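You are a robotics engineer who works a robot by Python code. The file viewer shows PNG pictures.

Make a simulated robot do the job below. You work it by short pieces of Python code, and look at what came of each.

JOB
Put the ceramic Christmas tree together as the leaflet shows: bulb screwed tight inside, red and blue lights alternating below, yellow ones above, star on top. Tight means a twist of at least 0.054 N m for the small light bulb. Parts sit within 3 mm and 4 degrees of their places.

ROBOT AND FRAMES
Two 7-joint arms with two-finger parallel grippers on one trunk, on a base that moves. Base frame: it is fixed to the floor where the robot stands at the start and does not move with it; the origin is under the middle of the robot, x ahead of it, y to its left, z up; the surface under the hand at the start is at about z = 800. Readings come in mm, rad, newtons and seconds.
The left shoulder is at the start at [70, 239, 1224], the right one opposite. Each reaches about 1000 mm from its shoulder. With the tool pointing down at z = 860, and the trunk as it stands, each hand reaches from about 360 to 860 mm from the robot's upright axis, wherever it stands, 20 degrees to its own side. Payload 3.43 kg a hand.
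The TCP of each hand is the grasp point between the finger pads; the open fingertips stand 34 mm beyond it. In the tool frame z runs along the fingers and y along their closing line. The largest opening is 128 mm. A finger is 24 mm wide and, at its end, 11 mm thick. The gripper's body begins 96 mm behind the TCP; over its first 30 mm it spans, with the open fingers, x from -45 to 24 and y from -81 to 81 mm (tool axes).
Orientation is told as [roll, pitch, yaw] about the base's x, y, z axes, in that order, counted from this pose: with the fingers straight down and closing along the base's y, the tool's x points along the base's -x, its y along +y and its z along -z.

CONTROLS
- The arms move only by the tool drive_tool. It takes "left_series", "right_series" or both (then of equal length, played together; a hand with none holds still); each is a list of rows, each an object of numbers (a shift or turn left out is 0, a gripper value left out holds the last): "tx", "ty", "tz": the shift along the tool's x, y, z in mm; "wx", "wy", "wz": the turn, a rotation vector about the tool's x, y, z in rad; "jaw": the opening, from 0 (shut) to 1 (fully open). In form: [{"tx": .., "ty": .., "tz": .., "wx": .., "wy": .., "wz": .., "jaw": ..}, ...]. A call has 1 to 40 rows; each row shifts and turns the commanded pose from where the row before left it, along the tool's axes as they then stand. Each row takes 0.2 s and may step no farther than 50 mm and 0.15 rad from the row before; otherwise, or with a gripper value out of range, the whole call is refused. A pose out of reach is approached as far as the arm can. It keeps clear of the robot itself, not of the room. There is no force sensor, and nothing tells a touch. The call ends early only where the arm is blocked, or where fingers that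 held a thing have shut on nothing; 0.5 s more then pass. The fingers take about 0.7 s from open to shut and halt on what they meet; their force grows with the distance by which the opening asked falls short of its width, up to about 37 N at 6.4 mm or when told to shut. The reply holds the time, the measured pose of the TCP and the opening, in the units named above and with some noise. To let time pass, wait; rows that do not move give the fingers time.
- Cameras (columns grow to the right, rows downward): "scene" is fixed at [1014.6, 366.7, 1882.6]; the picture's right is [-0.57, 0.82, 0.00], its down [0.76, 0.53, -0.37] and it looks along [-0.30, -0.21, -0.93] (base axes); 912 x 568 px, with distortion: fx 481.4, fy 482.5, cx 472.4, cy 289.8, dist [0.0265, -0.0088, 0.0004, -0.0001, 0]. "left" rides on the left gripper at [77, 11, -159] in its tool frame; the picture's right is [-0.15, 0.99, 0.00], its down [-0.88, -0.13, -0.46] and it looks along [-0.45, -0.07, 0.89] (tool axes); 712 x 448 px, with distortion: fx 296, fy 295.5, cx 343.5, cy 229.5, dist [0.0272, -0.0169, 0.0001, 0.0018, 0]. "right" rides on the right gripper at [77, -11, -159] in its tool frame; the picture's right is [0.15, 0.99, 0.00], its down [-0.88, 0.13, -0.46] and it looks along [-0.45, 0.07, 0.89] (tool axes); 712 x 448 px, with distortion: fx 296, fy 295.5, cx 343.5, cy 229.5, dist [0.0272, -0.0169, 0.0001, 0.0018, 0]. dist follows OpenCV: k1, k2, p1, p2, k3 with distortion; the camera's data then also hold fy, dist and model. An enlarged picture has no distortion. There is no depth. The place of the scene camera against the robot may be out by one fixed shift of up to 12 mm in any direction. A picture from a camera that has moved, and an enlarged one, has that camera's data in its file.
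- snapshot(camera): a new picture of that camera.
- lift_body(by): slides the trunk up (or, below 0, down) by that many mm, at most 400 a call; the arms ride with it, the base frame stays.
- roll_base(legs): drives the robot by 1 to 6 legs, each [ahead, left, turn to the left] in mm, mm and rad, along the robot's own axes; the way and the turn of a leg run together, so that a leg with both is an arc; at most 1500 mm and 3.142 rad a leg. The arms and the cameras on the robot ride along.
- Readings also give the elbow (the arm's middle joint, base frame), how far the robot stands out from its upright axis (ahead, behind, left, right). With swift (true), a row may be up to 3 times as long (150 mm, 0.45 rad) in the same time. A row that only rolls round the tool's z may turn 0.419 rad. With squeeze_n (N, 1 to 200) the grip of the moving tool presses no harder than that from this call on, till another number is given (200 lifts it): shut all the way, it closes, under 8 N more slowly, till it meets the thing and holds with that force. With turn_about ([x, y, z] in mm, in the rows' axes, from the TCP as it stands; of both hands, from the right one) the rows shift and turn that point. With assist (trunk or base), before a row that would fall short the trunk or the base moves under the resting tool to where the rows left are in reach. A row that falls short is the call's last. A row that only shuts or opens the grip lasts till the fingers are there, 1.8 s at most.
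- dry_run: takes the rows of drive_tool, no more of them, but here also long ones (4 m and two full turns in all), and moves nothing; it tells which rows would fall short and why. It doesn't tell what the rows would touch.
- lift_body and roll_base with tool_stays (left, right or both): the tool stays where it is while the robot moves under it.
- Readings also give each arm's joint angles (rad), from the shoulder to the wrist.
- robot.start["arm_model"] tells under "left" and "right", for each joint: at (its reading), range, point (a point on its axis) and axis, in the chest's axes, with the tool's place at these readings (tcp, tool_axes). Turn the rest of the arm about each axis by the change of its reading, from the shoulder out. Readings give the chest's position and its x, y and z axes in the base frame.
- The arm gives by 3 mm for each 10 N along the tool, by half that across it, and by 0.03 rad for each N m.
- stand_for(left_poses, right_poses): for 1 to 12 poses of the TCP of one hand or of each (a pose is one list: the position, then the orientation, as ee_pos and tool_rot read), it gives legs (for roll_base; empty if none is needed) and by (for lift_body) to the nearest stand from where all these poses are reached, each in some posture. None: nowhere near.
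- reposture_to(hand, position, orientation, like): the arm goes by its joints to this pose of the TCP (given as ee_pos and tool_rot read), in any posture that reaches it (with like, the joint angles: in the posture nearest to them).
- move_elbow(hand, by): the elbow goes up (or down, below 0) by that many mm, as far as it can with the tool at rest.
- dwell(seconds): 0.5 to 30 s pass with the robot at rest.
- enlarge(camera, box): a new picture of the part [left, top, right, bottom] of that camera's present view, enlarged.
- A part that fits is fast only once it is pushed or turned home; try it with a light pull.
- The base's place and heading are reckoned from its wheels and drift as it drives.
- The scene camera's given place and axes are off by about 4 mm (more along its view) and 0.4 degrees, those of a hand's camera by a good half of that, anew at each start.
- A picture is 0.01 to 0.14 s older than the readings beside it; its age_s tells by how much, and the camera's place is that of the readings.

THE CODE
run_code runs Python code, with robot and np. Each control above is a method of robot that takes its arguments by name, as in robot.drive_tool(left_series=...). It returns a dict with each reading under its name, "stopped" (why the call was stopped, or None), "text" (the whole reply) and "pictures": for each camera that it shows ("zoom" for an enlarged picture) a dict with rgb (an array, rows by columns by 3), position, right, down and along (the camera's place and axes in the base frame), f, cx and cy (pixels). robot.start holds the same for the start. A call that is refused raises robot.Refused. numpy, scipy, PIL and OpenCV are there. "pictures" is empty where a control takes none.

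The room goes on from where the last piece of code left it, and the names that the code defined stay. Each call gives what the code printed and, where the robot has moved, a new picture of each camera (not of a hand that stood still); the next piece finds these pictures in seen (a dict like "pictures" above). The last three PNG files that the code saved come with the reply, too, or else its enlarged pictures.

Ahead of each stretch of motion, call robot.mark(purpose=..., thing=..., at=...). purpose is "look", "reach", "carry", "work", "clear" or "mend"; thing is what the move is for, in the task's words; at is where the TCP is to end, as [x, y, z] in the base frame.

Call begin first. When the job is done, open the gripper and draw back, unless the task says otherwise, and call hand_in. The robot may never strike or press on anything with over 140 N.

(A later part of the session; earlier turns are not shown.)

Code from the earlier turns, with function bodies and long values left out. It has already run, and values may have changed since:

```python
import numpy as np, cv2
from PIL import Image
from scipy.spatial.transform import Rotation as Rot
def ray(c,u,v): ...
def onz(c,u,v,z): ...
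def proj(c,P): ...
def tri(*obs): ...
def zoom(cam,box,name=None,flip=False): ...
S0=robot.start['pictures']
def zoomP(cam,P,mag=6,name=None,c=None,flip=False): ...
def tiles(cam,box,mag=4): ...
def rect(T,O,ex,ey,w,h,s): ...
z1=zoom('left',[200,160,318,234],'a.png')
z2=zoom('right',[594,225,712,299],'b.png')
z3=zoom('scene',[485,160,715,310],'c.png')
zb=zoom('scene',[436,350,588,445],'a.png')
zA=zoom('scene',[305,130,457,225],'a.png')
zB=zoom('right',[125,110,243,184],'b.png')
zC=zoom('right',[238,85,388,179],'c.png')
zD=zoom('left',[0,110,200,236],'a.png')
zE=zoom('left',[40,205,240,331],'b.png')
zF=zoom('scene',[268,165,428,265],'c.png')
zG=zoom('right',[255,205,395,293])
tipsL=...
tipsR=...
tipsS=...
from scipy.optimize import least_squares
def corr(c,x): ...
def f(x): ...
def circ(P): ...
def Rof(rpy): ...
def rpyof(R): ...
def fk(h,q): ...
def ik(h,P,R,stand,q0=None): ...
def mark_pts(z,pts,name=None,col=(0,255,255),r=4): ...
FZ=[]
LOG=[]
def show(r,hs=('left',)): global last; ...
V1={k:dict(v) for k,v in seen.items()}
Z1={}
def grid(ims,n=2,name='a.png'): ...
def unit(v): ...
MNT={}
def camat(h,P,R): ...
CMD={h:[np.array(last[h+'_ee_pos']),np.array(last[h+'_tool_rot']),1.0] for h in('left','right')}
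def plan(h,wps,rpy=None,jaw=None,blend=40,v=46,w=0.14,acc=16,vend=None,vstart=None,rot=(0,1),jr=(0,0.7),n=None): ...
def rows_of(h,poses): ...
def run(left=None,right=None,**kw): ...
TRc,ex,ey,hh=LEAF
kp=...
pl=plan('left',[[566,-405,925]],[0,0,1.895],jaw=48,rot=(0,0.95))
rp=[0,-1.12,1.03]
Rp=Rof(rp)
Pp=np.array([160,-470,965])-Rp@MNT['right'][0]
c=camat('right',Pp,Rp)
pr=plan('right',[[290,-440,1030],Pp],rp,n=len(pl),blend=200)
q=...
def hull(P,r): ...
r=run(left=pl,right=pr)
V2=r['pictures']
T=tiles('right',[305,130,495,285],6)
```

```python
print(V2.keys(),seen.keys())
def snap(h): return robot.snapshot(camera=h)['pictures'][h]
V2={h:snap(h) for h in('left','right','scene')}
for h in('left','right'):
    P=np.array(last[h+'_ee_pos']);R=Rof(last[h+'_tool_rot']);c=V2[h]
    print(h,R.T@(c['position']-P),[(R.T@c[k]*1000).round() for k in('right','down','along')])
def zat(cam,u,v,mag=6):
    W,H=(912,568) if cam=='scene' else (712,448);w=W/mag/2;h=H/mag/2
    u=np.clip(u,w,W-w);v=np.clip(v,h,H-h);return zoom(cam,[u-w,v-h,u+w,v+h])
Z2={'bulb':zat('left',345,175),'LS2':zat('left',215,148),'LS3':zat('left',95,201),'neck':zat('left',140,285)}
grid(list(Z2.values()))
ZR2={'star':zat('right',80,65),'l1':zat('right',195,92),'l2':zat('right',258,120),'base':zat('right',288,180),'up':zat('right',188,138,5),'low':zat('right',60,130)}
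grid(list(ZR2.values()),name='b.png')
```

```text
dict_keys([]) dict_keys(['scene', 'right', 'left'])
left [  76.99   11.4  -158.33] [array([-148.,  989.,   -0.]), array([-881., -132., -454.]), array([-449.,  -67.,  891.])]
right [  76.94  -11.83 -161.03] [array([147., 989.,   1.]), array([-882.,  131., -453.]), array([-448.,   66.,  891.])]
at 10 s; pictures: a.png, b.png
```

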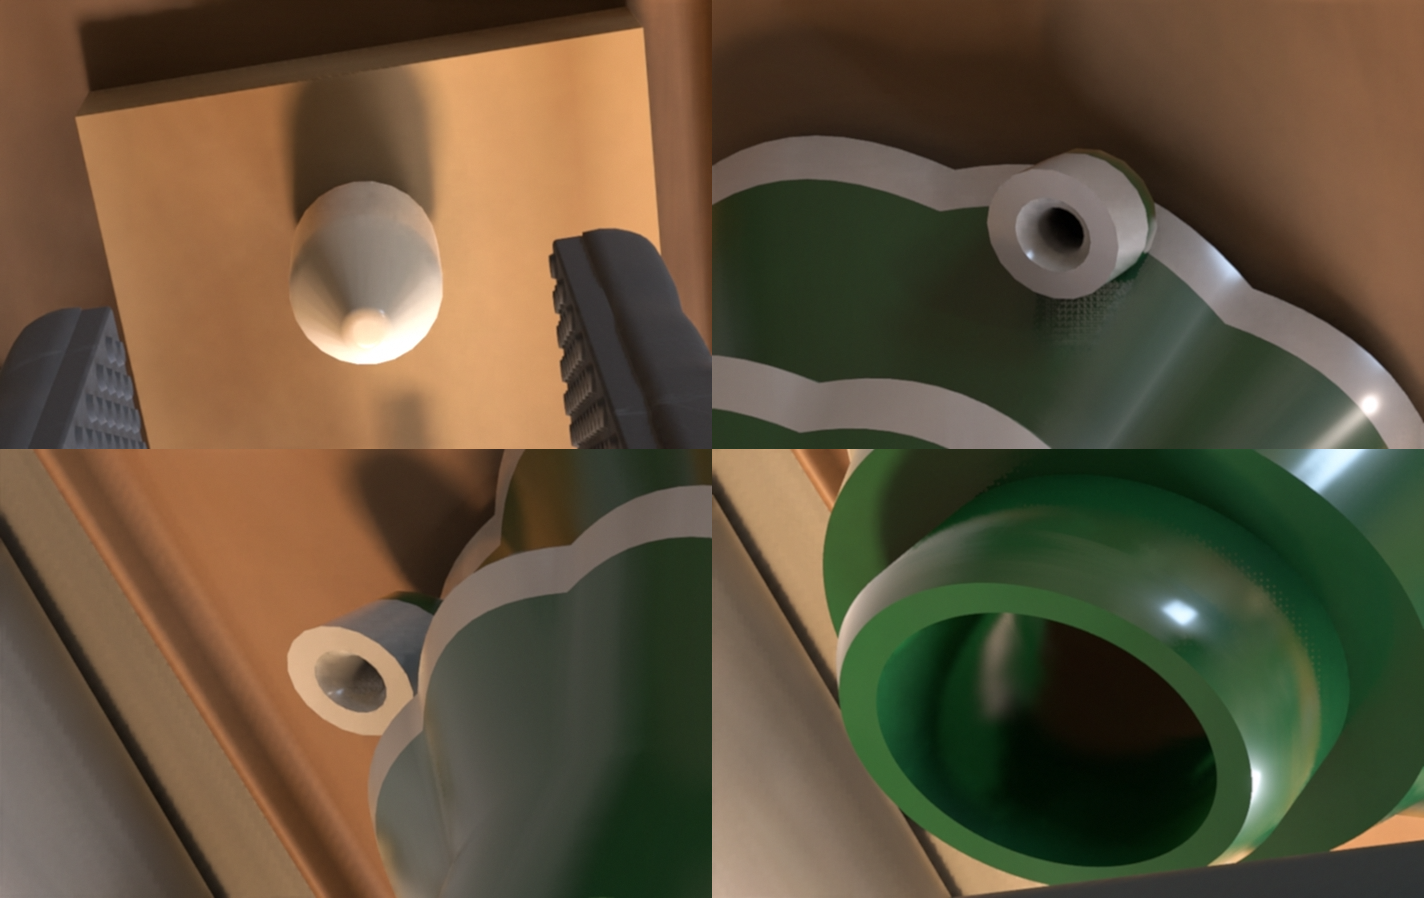

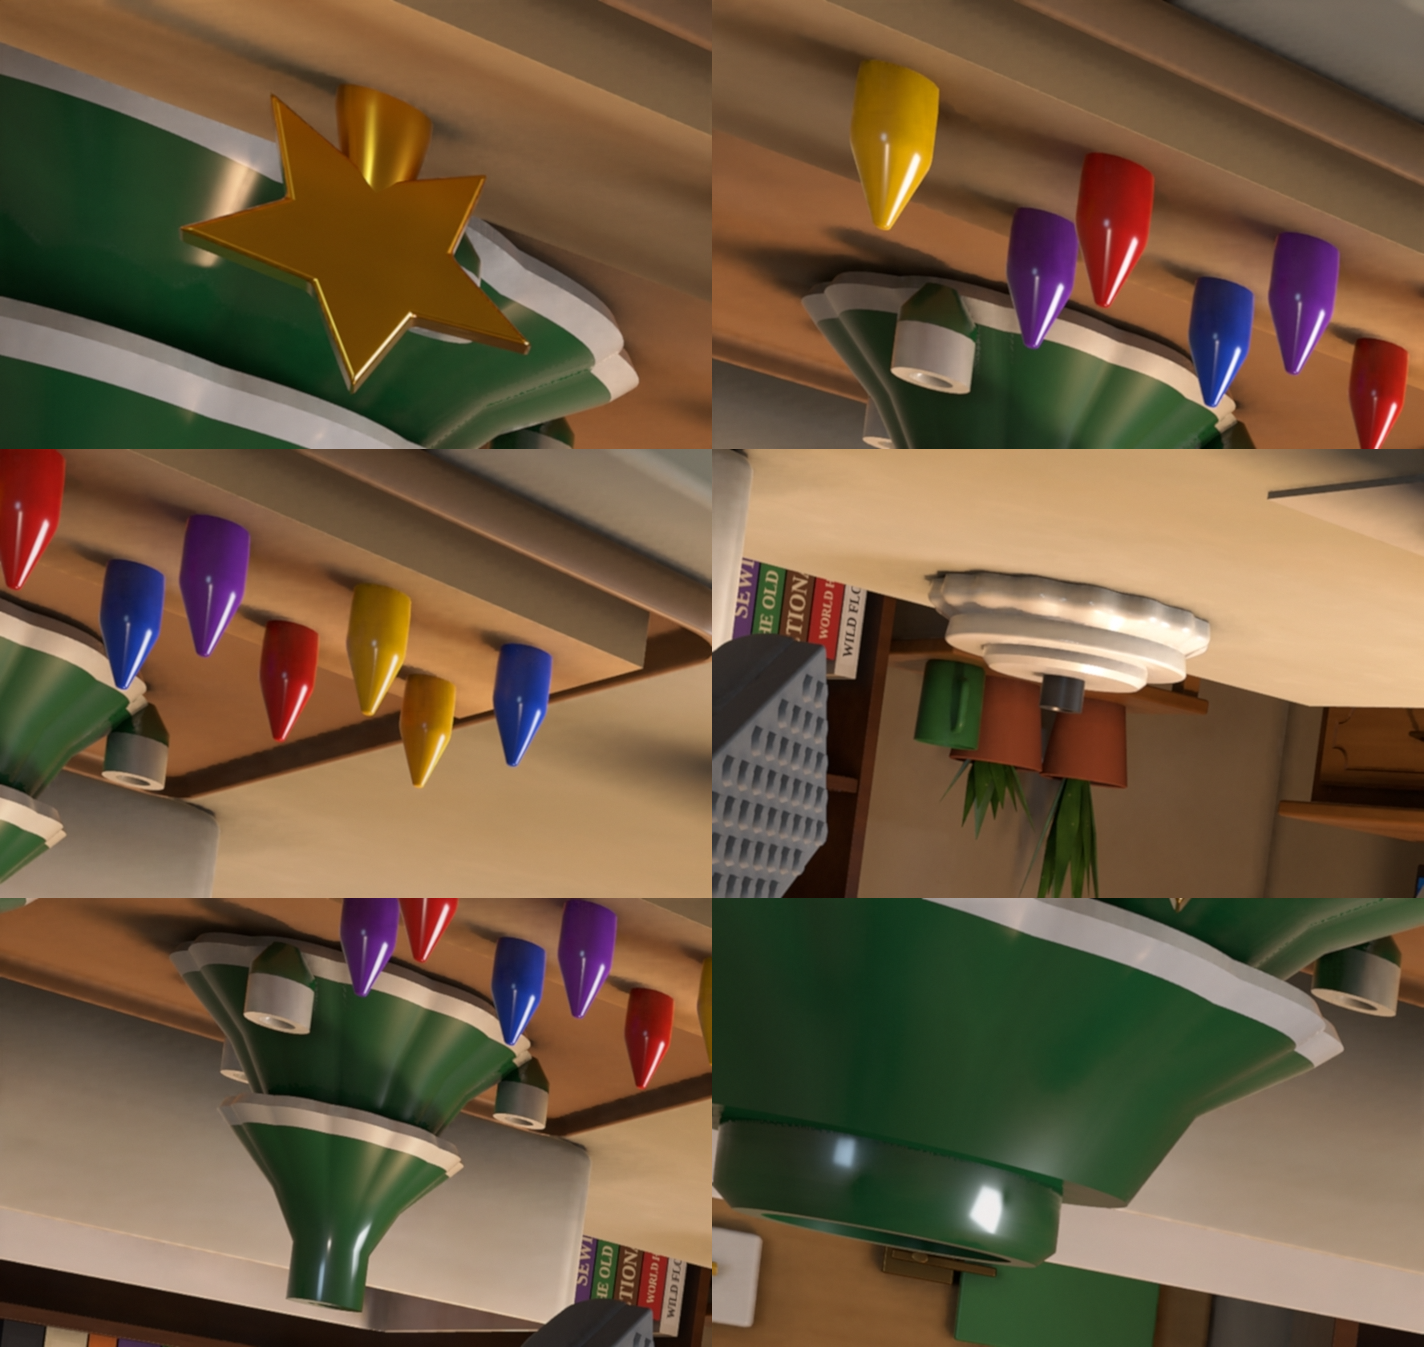

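```python
from scipy.ndimage import map_coordinates,gaussian_filter1d
def sample(c,P):
    uv=proj(c,P.reshape(-1,3));im=c['rgb'].astype(float)
    return np.stack([map_coordinates(im[...,k],[uv[:,1],uv[:,0]],order=1,mode='nearest') for k in range(3)],-1).reshape(P.shape)
def fitc(c,C,r,win=(1.5,0.8,0.5),ang=None,fixr=False):
    C=np.array(C,float);a=np.radians(np.arange(0,360,3) if ang is None else ang);D=np.c_[np.cos(a),np.sin(a),0*a]
    for w in win:
        rr=r+np.linspace(-w,w,61);I=sample(c,C+rr[None,:,None]*D[:,None,:])
        px=np.linalg.norm(C-c['position'])/c['f']
        g=np.linalg.norm(gaussian_filter1d(I,max(0.7*px/(rr[1]-rr[0]),1),axis=1,order=1,mode='nearest'),axis=2)
        k=g.argmax(1);wt=np.minimum(g.max(1)/np.median(g.max(1)),1);E=C[:2]+rr[k][:,None]*D[:,:2]
        s=least_squares(lambda x:np.r_[wt*(np.linalg.norm(E-x[:2],axis=1)-(r if fixr else x[2])),1e-3*(x[2]-r)],np.r_[C[:2],r],loss='cauchy',f_scale=max(w/6,0.06))
        C[:2]=s.x[:2];r=s.x[2]
    return C,r,float(np.median(np.abs(s.fun)))
def drawc(c,circles,im=None,crop=None,col=(0,255,255)):
    im=np.ascontiguousarray(c['rgb']).copy() if im is None else im
    for C,r in circles:
        a=np.radians(np.arange(0,360,10))
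        for u,v in proj(c,np.array(C)+r*np.c_[np.cos(a),np.sin(a),0*a]):
            u=int(round(u));v=int(round(v))
            if 0<=u<im.shape[1] and 0<=v<im.shape[0]: im[v,u]=col
    if crop:
        u,v=proj(c,np.array(circles[0][0]));im=cv2.getRectSubPix(im,(crop+1,crop+1),(float(round(u)),float(round(v))));im=cv2.resize(im,(300,300),interpolation=cv2.INTER_NEAREST)
    return im
OBS=[];ims=[]
def addc(view,c,name,uv,z,r,**kw):
    C,rr,e=fitc(c,onz(c,*uv,z),r,**kw);OBS.append((view,c,name,proj(c,C)));ims.append(drawc(c,[(C,rr)],crop=2*int(1.5*r*c['f']/np.linalg.norm(C-c['position'])*1.2)));print(view,name,C,round(rr,2),round(e,3))
def addp(view,c,name,uv): OBS.append((view,c,name,np.array(uv,float)))
addc('L2',Z2['LS2'],'LS2',(341,234),826,9.3);addc('L2',Z2['LS3'],'LS3',(350,232),826,9.3);addc('L2',Z2['neck'],'Ltop',(336,287),915,24)
c=Z1['left','Ltop']
for n,uv in(('LS0',(520,45)),('LS1',(242,5)),('LS2',(195,242)),('LS3',(451,277))):
    p=onz(c,*uv,826);addc('L1',Z1['left',n],n,proj(Z1['left',n],p),826,9.3)
addc('L1',c,'Ltop',(378,251),915,24)
addc('L1',Z1['left','Utop'],'US2',(135,198),826,9.3)
addc('L1',Z1['left','US0'],'US0',proj(Z1['left','US0'],onz(V1['left'],449,135.5,826)),826,9.3)
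addc('R1',Z1['right','Ltop'],'LS0',(521,538),826,9.3);addc('R1',Z1['right','Ltop'],'LS2',(100,643.5-449),826,9.3)
OBS.pop(-2);ims.pop(-2);addc('R1',Z1['right','Ltop'],'LS0',(521,538-449),826,9.3)
addc('R1',Z1['right','Utop'],'US2',(34,580-449),826,9.3);addc('R1',Z1['right','Utop'],'Utop',(459,729-449),910,12)
addc('R1',Z1['right','US0'],'US0',proj(Z1['right','US0'],onz(V1['right'],627,202,826)),826,9.3)
addc('R0',zG,'Utop',(414,395),910,12);addc('R0',zG,'US0',(595,185),826,9.3);addc('R0',zG,'US2',(278,126),826,9.3);addc('R0',zG,'LS0',(99,346),826,9.3)
addc('L0',zE,'US2',(434,133),826,9.3);addc('L0',zE,'LS1',(197,128),826,9.3);addc('L0',zE,'Ltop',(112,391),915,19.5)
for n,uv,z,rr in(('LS0',(409,390),826,9.3),('LS1',(452,138),826,9.3),('LS3',(115,377),826,9.3),('US0',(794,422),826,9.3),('US1',(578,498),826,9.3),('Utop',(632,307),910,12),('Ltop',(222,139),915,19.5)): addc('S',zF,n,uv,z,rr)
grid(ims,6)
```

```text
L2 LS2 [ 680.46 -406.89  826.  ] 9.19 0.017
L2 LS3 [ 790.83 -337.62  826.  ] 9.2 0.027
L2 Ltop [ 702.16 -314.96  915.  ] 23.79 0.021
L1 LS0 [ 721.02 -229.96  826.  ] 9.16 0.017
L1 LS1 [ 612.39 -298.46  826.  ] 9.14 0.013
L1 LS2 [ 680.46 -407.25  826.  ] 9.16 0.017
L1 LS3 [ 789.12 -338.66  826.  ] 9.12 0.026
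L1 Ltop [ 700.24 -318.67  915.  ] 24.12 0.055
L1 US2 [ 632.1  -180.91  826.  ] 9.14 0.032
L1 US0 [637.11 -83.07 826.  ] 9.13 0.018
R1 LS0 [1024.49 -310.98  826.  ] 9.12 0.072
R1 LS2 [ 685.23 -412.22  826.  ] 9.14 0.012
R1 LS0 [ 727.45 -233.78  826.  ] 9.26 0.017
R1 US2 [ 638.2  -183.66  826.  ] 9.19 0.026
R1 Utop [ 667.6  -137.06  910.  ] 12.12 0.017
R1 US0 [640.38 -87.68 826.  ] 9.2 0.086
R0 Utop [ 666.46 -140.47  910.  ] 12.15 0.015
R0 US0 [642.1 -89.1 826. ] 9.24 0.026
R0 US2 [ 636.1  -187.87  826.  ] 9.27 0.028
R0 LS0 [ 725.53 -238.43  826.  ] 9.25 0.025
L0 US2 [ 634.31 -187.31  826.  ] 9.22 0.015
L0 LS1 [ 613.77 -305.09  826.  ] 9.52 0.031
L0 Ltop [ 703.93 -327.01  915.  ] 19.13 0.013
S LS0 [ 736.6 -228.1  826. ] 9.06 0.037
S LS1 [ 628.62 -295.27  826.  ] 9.05 0.035
S LS3 [ 804.54 -336.5   826.  ] 9.06 0.028
S US0 [652.85 -81.77 826.  ] 9.05 0.027
S US1 [ 734.65 -134.88  826.  ] 9.08 0.03
S Utop [ 678.74 -130.91  910.  ] 12.02 0.02
S Ltop [ 715.56 -316.68  915.  ] 18.94 0.035
at 10 s; pictures: a.png
```

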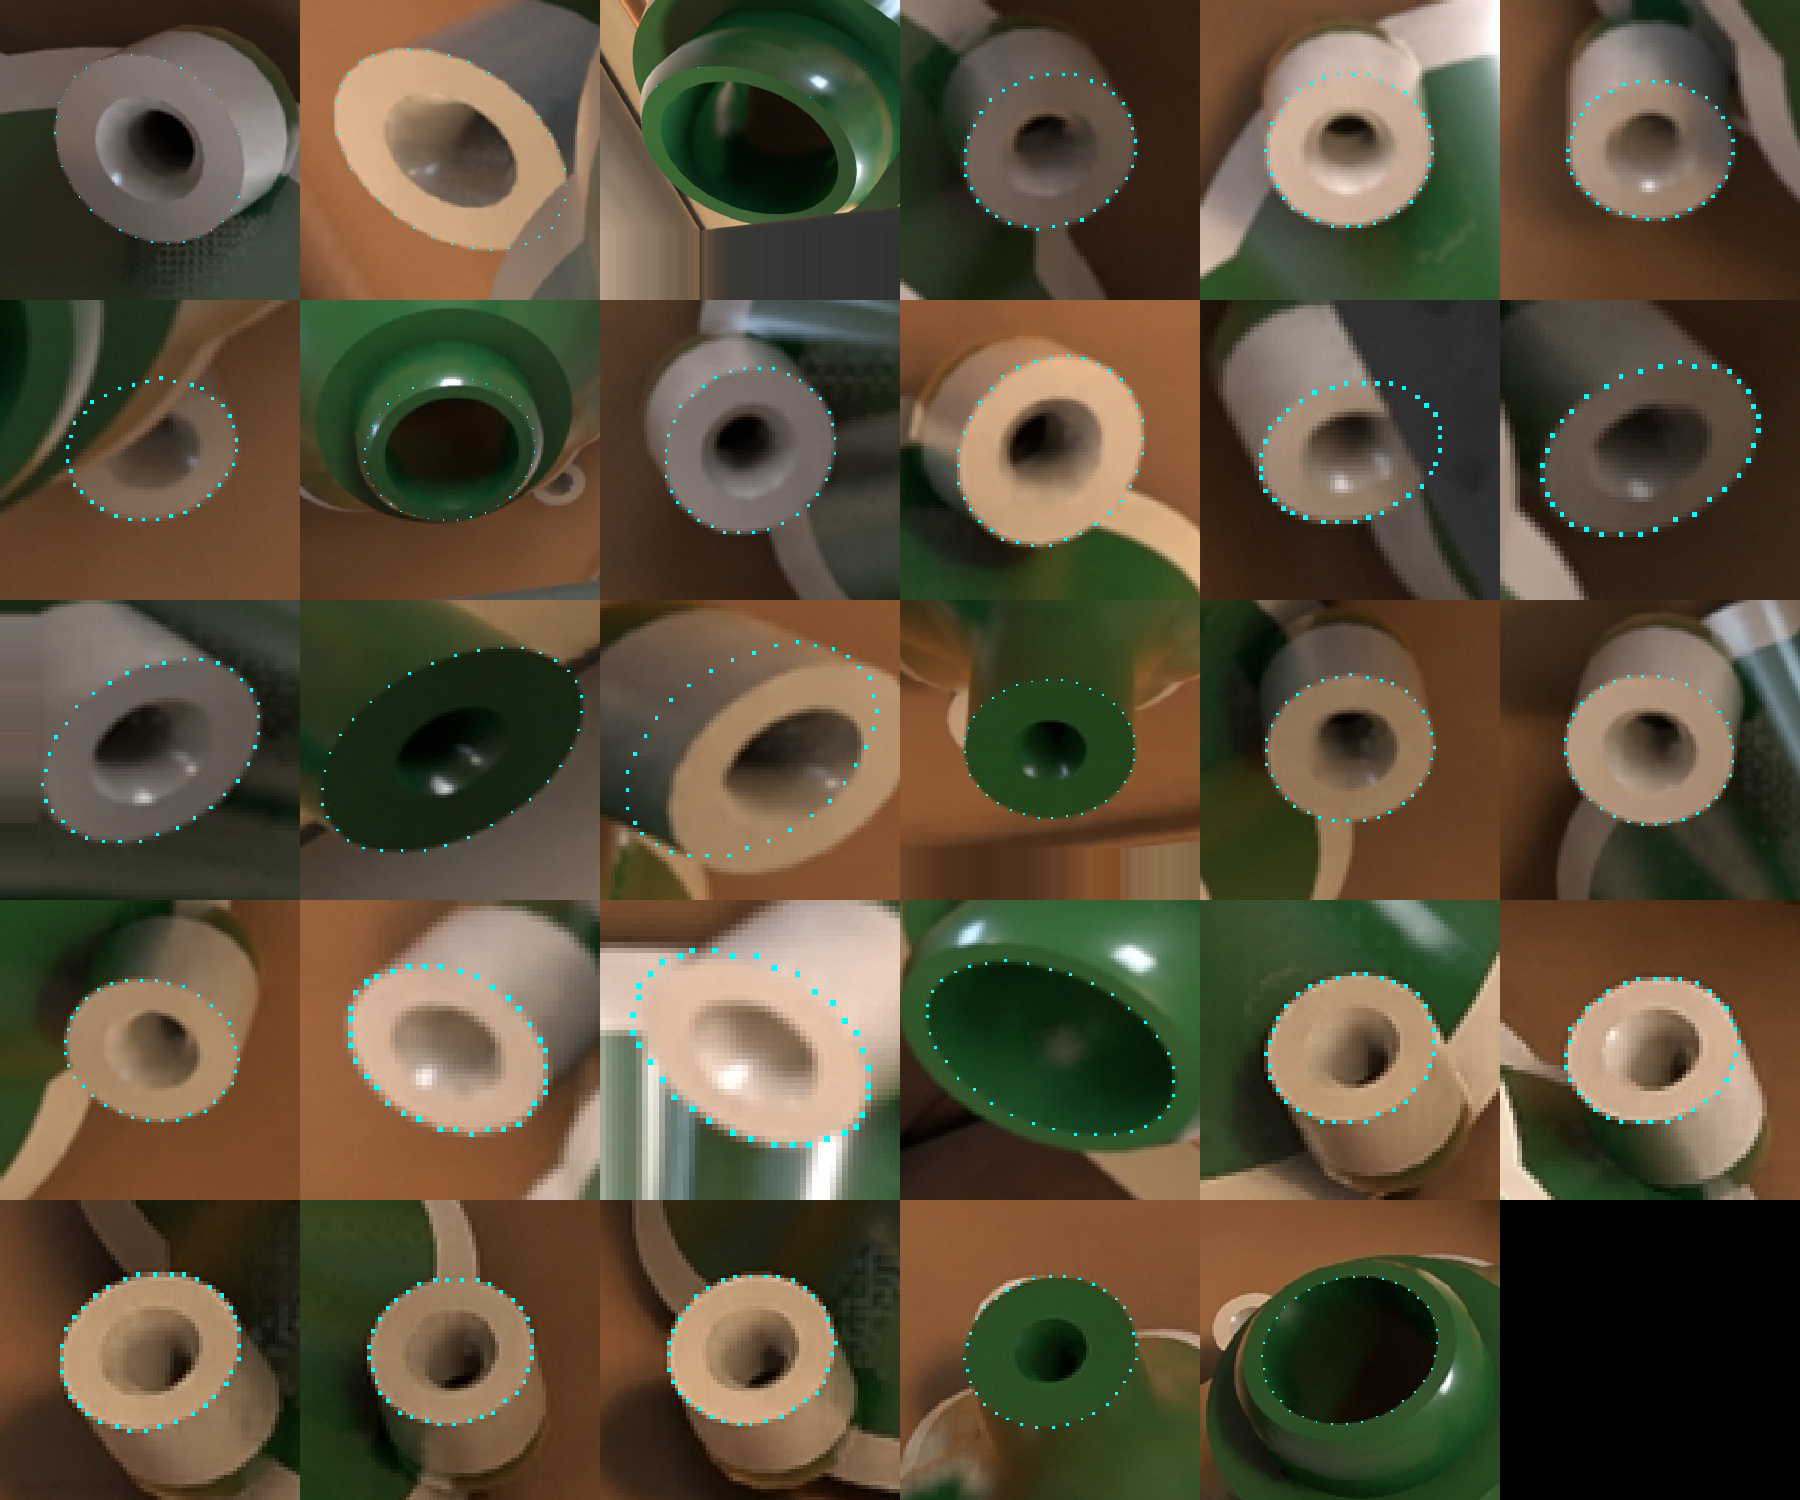

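```python
OBS=[o for o in OBS if (o[0],o[2]) not in(('R1','US0'),('L1','Ltop'),('L0','LS1'))]
c=Z1['right','US0'];addc('R1',c,'US0',proj(c,np.array([644.,-85,826])),826,9.2)
addc('L1',Z1['left','Ltop'],'Ltop',(378,251),915,19)
addp('L0',zE,'LS1',(197,128.3))
for k in tipsL: addp('L0',zD,k,tipsL[k]);addp('R0',zC,k,tipsR[k]);addp('S',zA,k,tipsS[k])
addp('L0',zD,'bulb',(41,430));addp('R0',zB,'bulb',(106,355));addp('S',zA,'bulb',(133,126));addp('L2',Z2['bulb'],'bulb',(365,329));addp('L1',Z1['left','bulb'],'bulb',(368,224))
for k,uv in {'Y2':(412,76),'R2':(562,142),'P1':(362,213),'B2':(507,275),'R1':(316,338),'P2':(458,398)}.items(): addp('L1',Z1['left','P1'],k,uv)
for k,uv in {'Y2':(527,570),'R2':(625,684),'P1':(398,686),'B2':(497,792),'R1':(275,796)}.items(): addp('R1',Z1['right','P1'],k,(uv[0],uv[1]-449))
for k,uv in {'Y1':(884,228),'R1':(1104,305),'P2':(1031,347),'B2':(1212,406),'P1':(1294,373),'US2':(931,381)}.items(): addp('R2',ZR2['l1'],k,(uv[0]-712,uv[1]))
for k,uv in {'R2':(279,739),'Y2':(368,714),'Y3':(418,786),'B1':(514,765),'US0':(134,780),'rackB':(643,667)}.items(): addp('R2',ZR2['l2'],k,(uv[0],uv[1]-449))
addp('R2',ZR2['up'],'Utop',(324,1305-898));addp('R2',ZR2['base'],'sock',(1060-712,708.5-449));addp('S',zb,'sock',(467,270));addp('R2',ZR2['low'],'LS0',(1353-712,1002-898))
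addp('S',zA,'rackB',(859,267));addp('L0',zD,'rackB',(525,6))
addp('L0',zD,'rackA',(12,343));addp('R0',zB,'rackA',(21,129));addp('S',zA,'rackA',(147,94));addp('L2',Z2['bulb'],'rackA',(644,27));addp('L1',Z1['left','bulb'],'rackA',(236,182));addp('R1',Z1['right','bulb'],'rackA',(202,600-449))
addp('S',zA,'rackD',(72,246));addp('L2',Z2['bulb'],'rackD',(76,117));addp('L1',Z1['left','bulb'],'rackD',(461,262))
addp('L0',zD,'rackC',(657,183));addp('R0',zC,'rackC',(699,312));addp('S',zA,'rackC',(802,427))
addp('L0',z1,'leafTR',(343,228));addp('R0',z2,'leafTR',(665,247));addp('S',z3,'leafTR',(103,68))
addp('R2',V2['right'],'leafTR',proj(V2['right'],TRc-ex*440-ey*10+ex*1313/3+ey*17/3))
NOM={'left':np.array([77,11,-159.]),'right':np.array([77,-11,-159.])}
def nomR(h):
    s=1 if h=='left' else -1
    rt=unit([-0.146*s,0.9893,0]);al=unit([-0.4503,-0.0664*s,0.8904]);dn=np.cross(al,rt);return np.array([rt,dn,al]).T
def Rc_(c): return Rot.from_matrix(np.array([c['right'],c['down'],c['along']]).T).as_matrix()
def toolof(h,c): R=Rc_(c)@nomR(h).T;return np.array(c['position'])-R@NOM[h],R
def mkcam(c,h,P,R,m):
    d=dict(c);d['position']=P+R@(NOM[h]+m[:3]);d['right'],d['down'],d['along']=(R@Rot.from_rotvec(m[3:]).as_matrix()@nomR(h)).T;return d
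FOBS=[(FZ[0],[12,-64,34],(352,102)),(FZ[0],[-12,-64,34],(410,286)),(FZ[1],[12,64,34],(356,90)),(FZ[1],[-12,64,34],(356,284)),(Z2['bulb'],[12,-24.5,34],(113,308)),(Z2['bulb'],[12,24.5,34],(553,241))]
def BA(sp=0.7,sr=0.001,verbose=True):
    names=sorted({o[2] for o in OBS});views=sorted({o[0] for o in OBS}-{'S'})
    X0=np.array([tri(*[(o[1],*o[3]) for o in OBS if o[2]==n])[0] for n in names]);nv=len(views)
    TO={v:toolof('left' if v[0]=='L' else 'right',next(o[1] for o in OBS if o[0]==v)) for v in views}
    D=[Rc_(o[1]).T@ray(o[1],*o[3])[1] for o in OBS];D=np.array([d[:2]/d[2] for d in D]);F=np.array([o[1]['f'] for o in OBS]);ni=[names.index(o[2]) for o in OBS]
    def cams(x):
        C={'S':(S0['scene']['position']+x[12:15],Rot.from_rotvec(x[15:18]).as_matrix()@Rc_(S0['scene']))}
        for i,v in enumerate(views):
            h='left' if v[0]=='L' else 'right';m=x[:6] if h=='left' else x[6:12];e=x[24+6*i:30+6*i];P,R=TO[v]
            P=P+e[:3];R=Rot.from_rotvec(e[3:]).as_matrix()@R
            if v[1:]=='0': Q=Rot.from_euler('z',x[20]).as_matrix();P=Q@P+[x[18],x[19],0];R=Q@R
            C[v]=(P+R@(NOM[h]+m[:3]),R@Rot.from_rotvec(m[3:]).as_matrix()@nomR(h))
        return C
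    def f(x,full=False):
        C=cams(x);X=X0+x[24+6*nv:].reshape(-1,3)
        p=np.array([C[o[0]][1].T@(X[i]-C[o[0]][0]) for o,i in zip(OBS,ni)]);res=(p[:,:2]/p[:,2:]-D)*F[:,None]
        fr=np.array([proj(mkcam(c,'left',np.zeros(3),np.eye(3),x[:6]),np.array(p)+[np.sign(p[0])*x[22],np.sign(p[1])*x[21],0])-uv for c,p,uv in FOBS])
        if full: return X,res,fr,C
        lv=[]
        for g in(list(tipsL),['LS0','LS1','LS2','LS3'],['US0','US2'],['rackA','rackB','rackC','rackD']):
            z=np.array([X[names.index(k),2] for k in g]);lv+=list((z-z.mean())/0.2)
        e=x[24:24+6*nv].reshape(-1,6)/np.r_[[sp]*3,[sr]*3]
        return np.r_[res.ravel()/1.0,fr.ravel()/2,x[:24]/np.r_[[1.5]*3,[.003]*3,[1.5]*3,[.003]*3,[8]*3,[.006]*3,5,5,.01,.5,.5,1],e.ravel(),lv]
    s=least_squares(f,np.zeros(24+6*nv+X0.size),x_scale='jac',loss='soft_l1',f_scale=2,max_nfev=40);x=s.x;X,res,fr,C=f(x,True)
    if verbose:
        print('cost',s.cost,'rms',np.sqrt((res**2).mean()));print('L',x[:3],x[3:6]*1000,'R',x[6:9],x[9:12]*1000,'S',x[12:15],x[15:18]*1000,'odo',x[18:20],x[20]*1000,x[21:23])
        for i,v in enumerate(views): print(v,x[24+6*i:27+6*i],x[27+6*i:30+6*i]*1000)
        print('finger',fr.ravel());print([(o[0],o[2],r.round(1)) for o,r in zip(OBS,res) if np.abs(r).max()>2.5])
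    return dict(zip(names,X)),x,C
OBS=[o for o in OBS if o[2]!='US1']
X,xb,CB=BA()
for k in X: print(k,X[k])
print(toolof('left',V2['left'])[0],rpyof(toolof('left',V2['left'])[1])*1000)
```

```text
R1 US0 [643.78 -85.12 826.  ] 9.16 0.026
L1 Ltop [ 699.15 -316.27  915.  ] 19.66 0.097
cost 71.42569220934485 rms 0.7882395886894022
L [-2.07  1.04 -1.17] [ 1.74 -1.08  7.53] R [ 0.59  1.83 -0.35] [ 0.14  1.8  -0.78] S [-5.42 -2.69 -5.42] [-6.31 10.71 -4.41] odo [-1.02 -1.54] 5.216914357779802 [ 0.87 -0.13]
L0 [-0.37 -0.49 -0.48] [-0.74  0.08  0.08]
L1 [-0.82  0.33  1.23] [ 0.34 -0.08 -0.23]
L2 [ 0.35 -0.5  -0.39] [ 0.12 -0.25 -0.01]
R0 [0.34 0.46 0.19] [ 0.1   0.51 -0.23]
R1 [ 0.01  0.67 -0.22] [0.37 0.14 0.72]
R2 [ 0.43 -0.43 -0.02] [ 0.72 -0.18 -0.58]
finger [ 1.27  1.48  0.93 -2.42 -0.82  0.49  1.51  3.9  -1.19 -1.25 -0.18  0.11]
[('L1', 'Ltop', array([-1.1,  5.7]))]
B1 [ 445.37 -132.44  847.5 ]
B2 [ 512.59 -190.22  847.47]
LS0 [ 719.12 -232.67  833.34]
LS1 [ 610.93 -299.65  833.34]
LS2 [ 677.58 -408.    833.39]
LS3 [ 786.04 -340.99  833.32]
Ltop [ 698.23 -320.02  921.91]
P1 [ 469.71 -204.81  847.52]
P2 [ 525.01 -226.38  847.5 ]
R1 [ 481.99 -240.81  847.38]
R2 [ 500.57 -154.15  847.36]
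US0 [636.54 -86.36 833.52]
US2 [ 631.15 -183.33  833.56]
Utop [ 661.92 -136.53  914.53]
Y1 [ 494.02 -276.89  847.6 ]
Y2 [ 457.6  -168.63  847.51]
Y3 [ 488.54 -118.03  847.53]
bulb [ 561.92 -400.08  861.87]
leafTR [ 496.49   93.36 1066.18]
rackA [ 527.31 -437.64  820.32]
rackB [ 420.38 -120.04  820.3 ]
rackC [500.28 -93.1  820.32]
rackD [ 607.45 -410.71  820.33]
sock [810.83 333.41 859.58]
[ 565.02 -405.    926.24] [  -1.33   -2.86 1894.15]
at 10 s; pictures: none, as the robot has not moved
```

```python
def cl(c,P=None,R=None):
    P0,R0_=toolof('left',c);return mkcam(c,'left',P0 if P is None else P,R0_ if R is None else R,xb[:6])
def setc(c,v):
    d=dict(c);d['position']=CB[v][0];d['right'],d['down'],d['along']=CB[v][1].T;return d
cr=lambda c:setc(c,'R2');cs=lambda c:setc(c,'S')
c=cl(Z2['bulb']);Pt,Rt=toolof('left',Z2['bulb'])
print(onz(c,365,329,862))
for z in(838,841,844,847): print(z,fitc(c,onz(c,366,288,z),11.2,ang=np.arange(20,200,3)))
print(fitc(c,[562,-400,820.5],9.5,ang=np.arange(240,340,3)))
def side(P,w=60,h=60,s=8,cam='right',mag=6,grid_=True,z=None):
    """upright side view from the parked right camera on the vertical plane through P"""
    P=np.array(P,float)
    if z is None: z=cr(zat('right',*proj(cr(V2['right']),P),mag))
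    d=P-z['position'];d[2]=0;d=unit(d);ex=np.cross(d,[0,0,1.]);ey=np.array([0,0,-1.])
    im=rect([z],P-ex*w/2-ey*h/2,ex,ey,w,h,s)
    if grid_:
        for zz in np.arange(np.ceil((P[2]-h/2)/5)*5,P[2]+h/2,5):
            v=int(round((P[2]+h/2-zz)*s));big=zz%10==0;cv2.line(im,(0,v),(14 if big else 7,v),(0,255,255),1)
            if big: cv2.putText(im,'%d'%zz,(16,v+4),0,0.4,(0,255,255),1)
        for v in range(0,im.shape[0],8): im[v,im.shape[1]//2]=(0,255,255)
    return im
grid([side(X['R1']-[0,0,12]),side([542,-342,842]),side(X['sock']-[0,0,10]),side(X['Utop']-[0,0,15]),side(X['Ltop']-[0,0,15],96,96,5,mag=4),side(X['sock']-[0,0,30],192,192,2.5)],3)
```

```text
[ 561.65 -399.43  862.  ]
838 (array([ 560.88, -396.25,  838.  ]), np.float64(11.01017238083702), 0.026288179426780686)
841 (array([ 561.08, -397.27,  841.  ]), np.float64(10.881411301137819), 0.02652447607071671)
844 (array([ 561.28, -398.28,  844.  ]), np.float64(10.74723620667194), 0.026487457632361627)
847 (array([ 561.48, -399.3 ,  847.  ]), np.float64(10.611295594433024), 0.026140868747932765)
(array([ 561.06, -396.83,  820.5 ]), np.float64(11.177662957088907), 0.023424634404211393)
at 10 s; pictures: a.png
```

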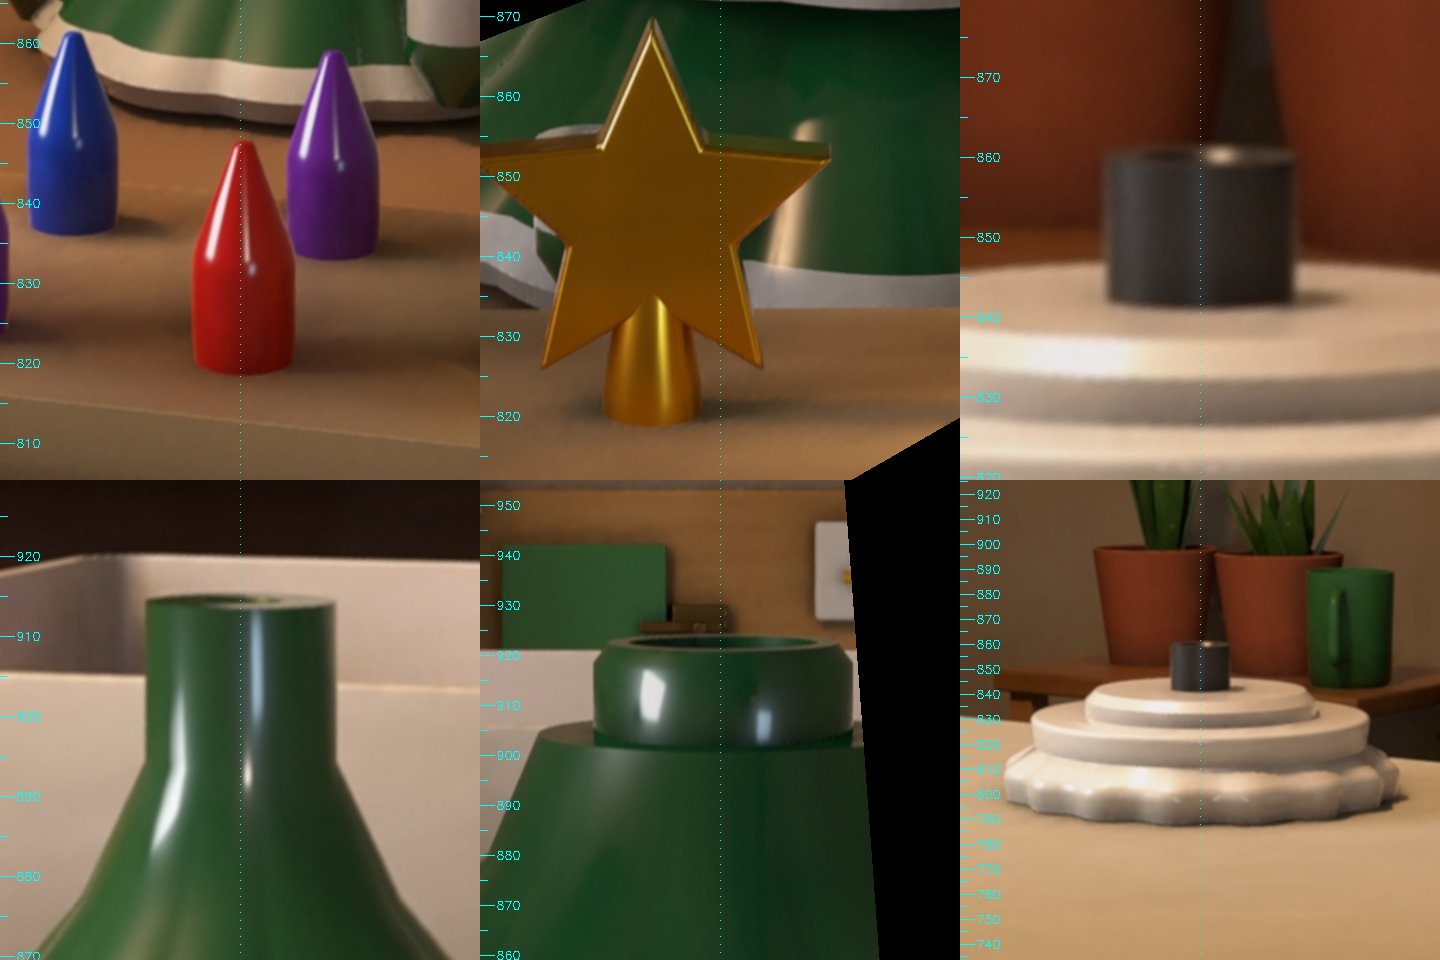

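```python
def sync():
    c=snap('left');P,R=toolof('left',c);r=rpyof(R);r[2]+=2*np.pi*np.round((CMD['left'][1][2]-r[2])/(2*np.pi))
    print('  sync',P,(r*1000).round(1),'off cmd',P-CMD['left'][0],((r-CMD['left'][1])*1000).round(1))
    LOG[-1]['campose']=(P,r)
    CMD['left'][0]=P;CMD['left'][1]=r;global CL;CL=c;return P,R
def go(wps,yaw=None,jaw=None,squeeze=None,rp=(0,0),**kw):
    p=plan('left',wps,[rp[0],rp[1],CMD['left'][1][2] if yaw is None else yaw],jaw,**kw);print('rows',len(p))
    return run(left=p,**({'squeeze_n':squeeze} if squeeze else {}))
def jaw(mm,squeeze=None,extra=0):
    P,r,_=CMD['left'];return run(left=[(P,r,mm/128)]+[(P,r,None)]*extra,**({'squeeze_n':squeeze} if squeeze else {}))
def tipview(mag=6,dz=34):
    c=cl(CL,np.zeros(3),np.eye(3));return zat('left',*proj(c,np.array([0,0,dz])),mag)
def tf(c): return cl(c,np.zeros(3),np.eye(3))
sync()
robot.mark(purpose='reach',thing='bulb',at=[561.6,-399.4,863])
go([[561.6,-399.4,905],[561.6,-399.4,863]],yaw=1.895,jaw=36,v=25,acc=10)
P,R=sync();z=tipview();c=cl(z)
print(onz(c,*proj(c,np.array([561.6,-399.4,862])),862),fitc(c,[561.6,-399.4,847],10.6,ang=np.r_[np.arange(10,60,2),np.arange(160,205,2)]))
Image.fromarray(drawc(c,[([561.6,-399.4,862],2.6),([561.6,-399.4,847],10.6),([561.6,-399.4,831],10.6)])).save('a.png')
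Z3=z
```

```text
sync [ 565.02 -405.    926.24] [  -1.3   -2.9 1894.1] off cmd [-0.98  0.    1.24] [-1.3 -2.9 -0.9]
rows 6
t 11.5 stopped None
left [563.0, -398.1, 861.4] [0.003, 0.0, 1.897] open 36.2 q [1.253, 0.257, -1.585, 1.206, -1.829, 1.368, 0.433] elbow [564.2, -65.2, 1170.3]
  cmd [ 561.6 -399.4  863. ] [0.  0.  1.9] diff [ 1.4  1.3 -1.6]
  sync [ 562.12 -398.14  863.13] [   3.3    0.4 1894.9] off cmd [0.52 1.26 0.13] [ 3.3  0.4 -0.1]
[ 561.58 -399.4   862.  ] (array([ 561.58, -399.43,  847.  ]), np.float64(10.728987165604844), 0.03944338172782542)
at 11 s; pictures: scene, left, a.png
```

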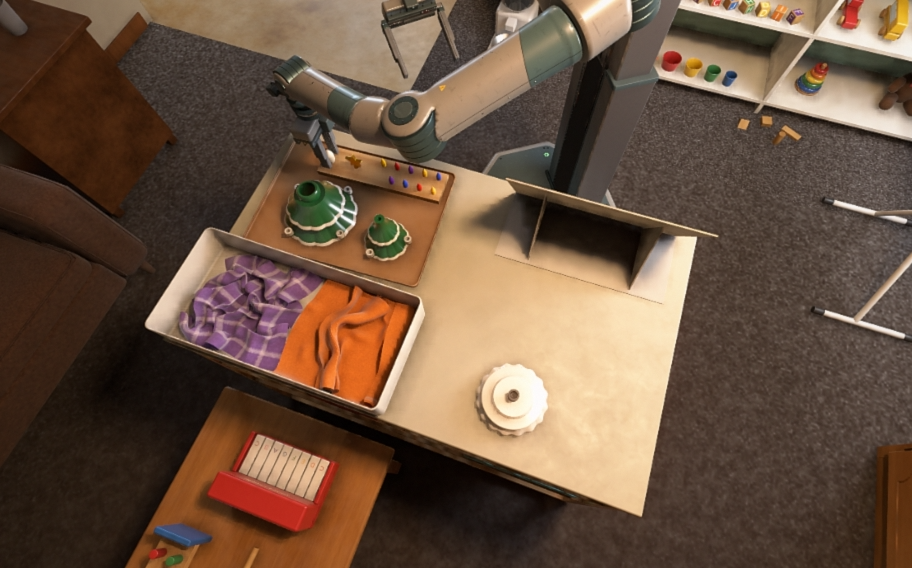

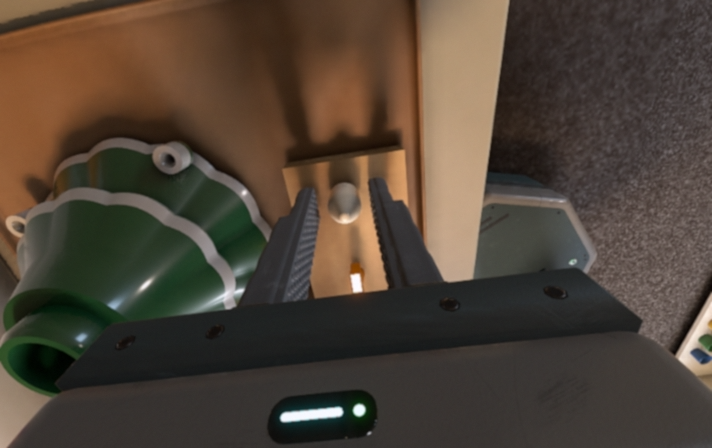

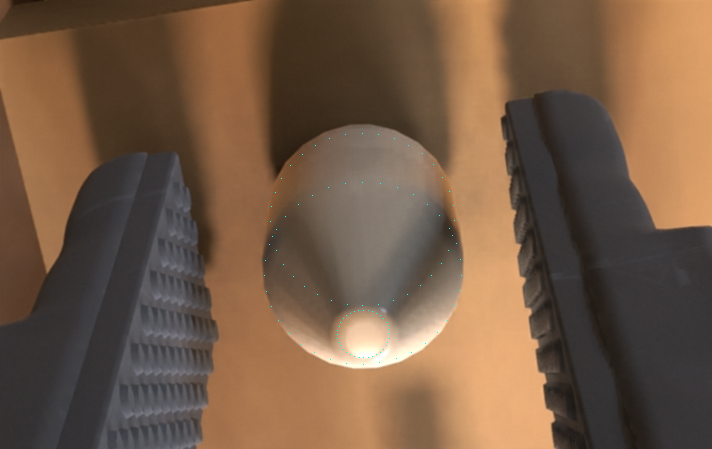

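```python
Pg=np.array([561.6,-399.4,863]);rg=np.array([0,0,1.895])
run(left=[(Pg,rg,30/128),(Pg,rg,0.0)],squeeze_n=9)
P,R=sync();z=tipview();c=cl(z)
C,rr,e=fitc(c,[561.6,-399.4,847],10.7,ang=np.arange(25,195,3));print(C,rr,e,'tool',R.T@(C-P))
Image.fromarray(drawc(c,[([561.6,-399.4,862],2.6),([561.6,-399.4,847],10.7),([561.6,-399.4,831],10.7)])).save('a.png')
Z4=z
```

```text
t 13.0 stopped None
left [562.0, -400.7, 862.0] [-0.005, 0.002, 1.895] open 20.8 q [1.255, 0.248, -1.588, 1.197, -1.833, 1.37, 0.436] elbow [564.1, -68.1, 1170.4]
  cmd [ 561.6 -399.4  863. ] [0.  0.  1.9] diff [ 0.4 -1.3 -1. ]
  sync [ 562.81 -401.28  861.37] [  -3.     0.8 1894.7] off cmd [ 1.21 -1.88 -1.63] [-3.   0.8 -0.3]
[ 562.59 -400.05  847.  ] 10.341351778192406 0.033930803778270596 tool [-1.25 -0.14 14.37]
at 13 s; pictures: scene, left, a.png
```

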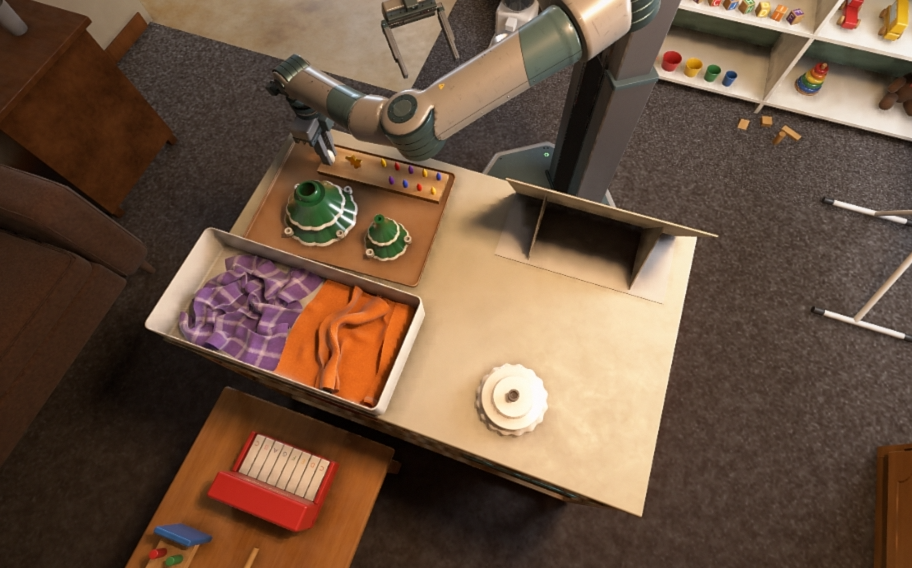

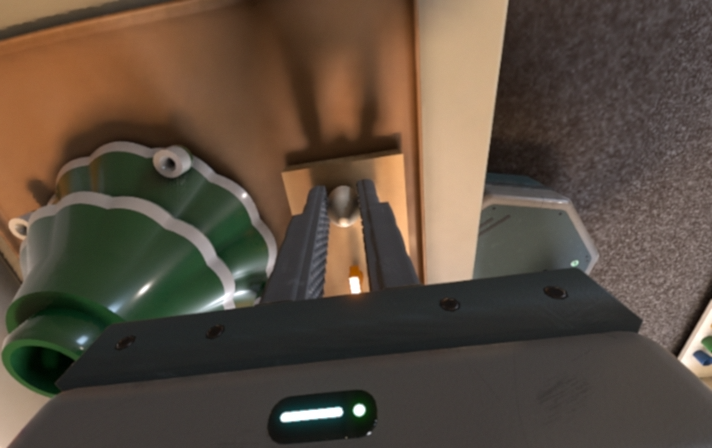

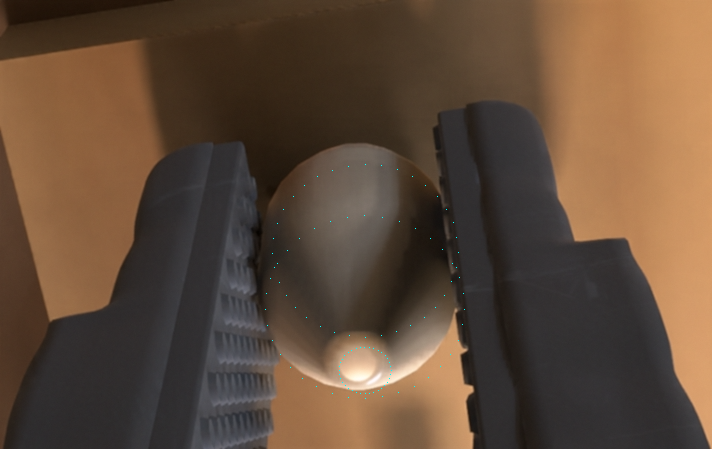

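```python
c=tf(Z4);print('top',onz(c,357,361,0.0));print(fitc(c,onz(c,358,286,15),10.7,ang=np.arange(120,240,3),fixr=True),fitc(c,onz(c,356,235,33),10.7,ang=np.arange(-60,60,3),fixr=True))
def est():
    """present tool pose: mean of both readings and of the command"""
    global CL;CL=snap('left');P,R=toolof('left',CL);r=rpyof(R);r2=np.array(last['left_tool_rot'])
    for a in(r,r2): a[2]+=2*np.pi*np.round((CMD['left'][1][2]-a[2])/(2*np.pi))
    Pm=(P+np.array(last['left_ee_pos']))/2;rm=(r+r2)/2
    print('  est',Pm,(rm*1000).round(1),'cam-cmd',P-CMD['left'][0],((r-CMD['left'][1])*1000).round(1))
    LOG[-1]['campose']=(P,r);return Pm,Rof(rm)
# undo the two one-off syncs, keep the mean offset
CMD['left'][0]=CMD['left'][0]-np.array([-0.46,1.26,1.37])+np.array([-0.2,0.3,0.7])
CMD['left'][1]=CMD['left'][1]-np.array([2.0,-2.5,-1.0])/1000+np.array([-0.5,-2.4,-0.5])/1000
P=CMD['left'][0];print(CMD['left'])
YAW0=5.4;OFFB=np.array([-1.3,0,0])
tgt=np.array([810.8,333.4,935])-Rof([0,0,YAW0])@OFFB
pl=plan('left',[[P[0],P[1],1000],[790,270,1000],tgt],[0,0,YAW0],blend=[90,50],rot=(0.045,0.97),vstart=(20,12))
print(len(pl));print(robot.dry_run(left_series=rows_of('left',pl))['text'])
```

```text
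top [-1.34 -0.07  0.  ]
(array([-1.17, -0.22, 15.  ]), np.float64(10.7), 0.04453968898134163) (array([-0.57,  0.02, 33.  ]), np.float64(10.7), 0.05372838607905141)
[array([ 563.07, -402.24,  860.7 ]), array([-0.01,  0.  ,  1.9 ]), 0.0]
31
every row is in reach
at 13 s; pictures: scene
```

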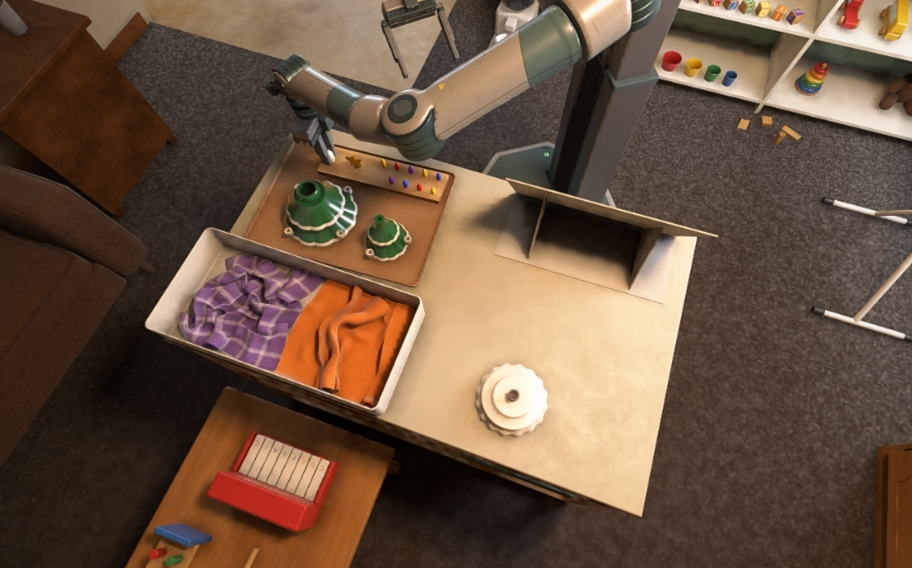

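```python
CMD['left'][0]=np.array([561.86,-400.36,862.33]);CMD['left'][1]=np.array([-2.5,0.1,1895.5])/1000
P=CMD['left'][0];OFFB=np.array([-1.1,0,0])
tgt=np.array([810.8,333.4,935])-Rof([0,0,YAW0])@OFFB
pl=plan('left',[[P[0],P[1],1000],[790,270,1000],tgt],[0,0,YAW0],blend=[90,50],rot=(0.045,0.97),vstart=(20,12))
robot.mark(purpose='carry',thing='bulb',at=[811,333,903])
run(left=pl);P,R=est()
Z5=tipview(6,55);Z5b=tipview(2,90)
grid([Z5,Z5b],2);Image.fromarray(side([810.8,333.4,885],100,100,7)).save('b.png')
```

```text
t 20.2 stopped None
left [809.1, 335.7, 933.6] [0.005, 0.0, -0.881] open 20.8 q [0.995, 1.567, -1.388, 1.335, -1.48, 1.182, 2.714] elbow [511.3, 445.6, 1291.0]
  cmd [810.1  334.25 935.  ] [0.  0.  5.4] diff [-1.    1.45 -1.4 ]
  est [810.53 334.99 933.43] [   4.4   -0.7 5401.6] cam-cmd [ 1.86  0.02 -1.73] [ 3.8 -1.4  1. ]
at 20 s; pictures: scene, left, a.png, b.png
```

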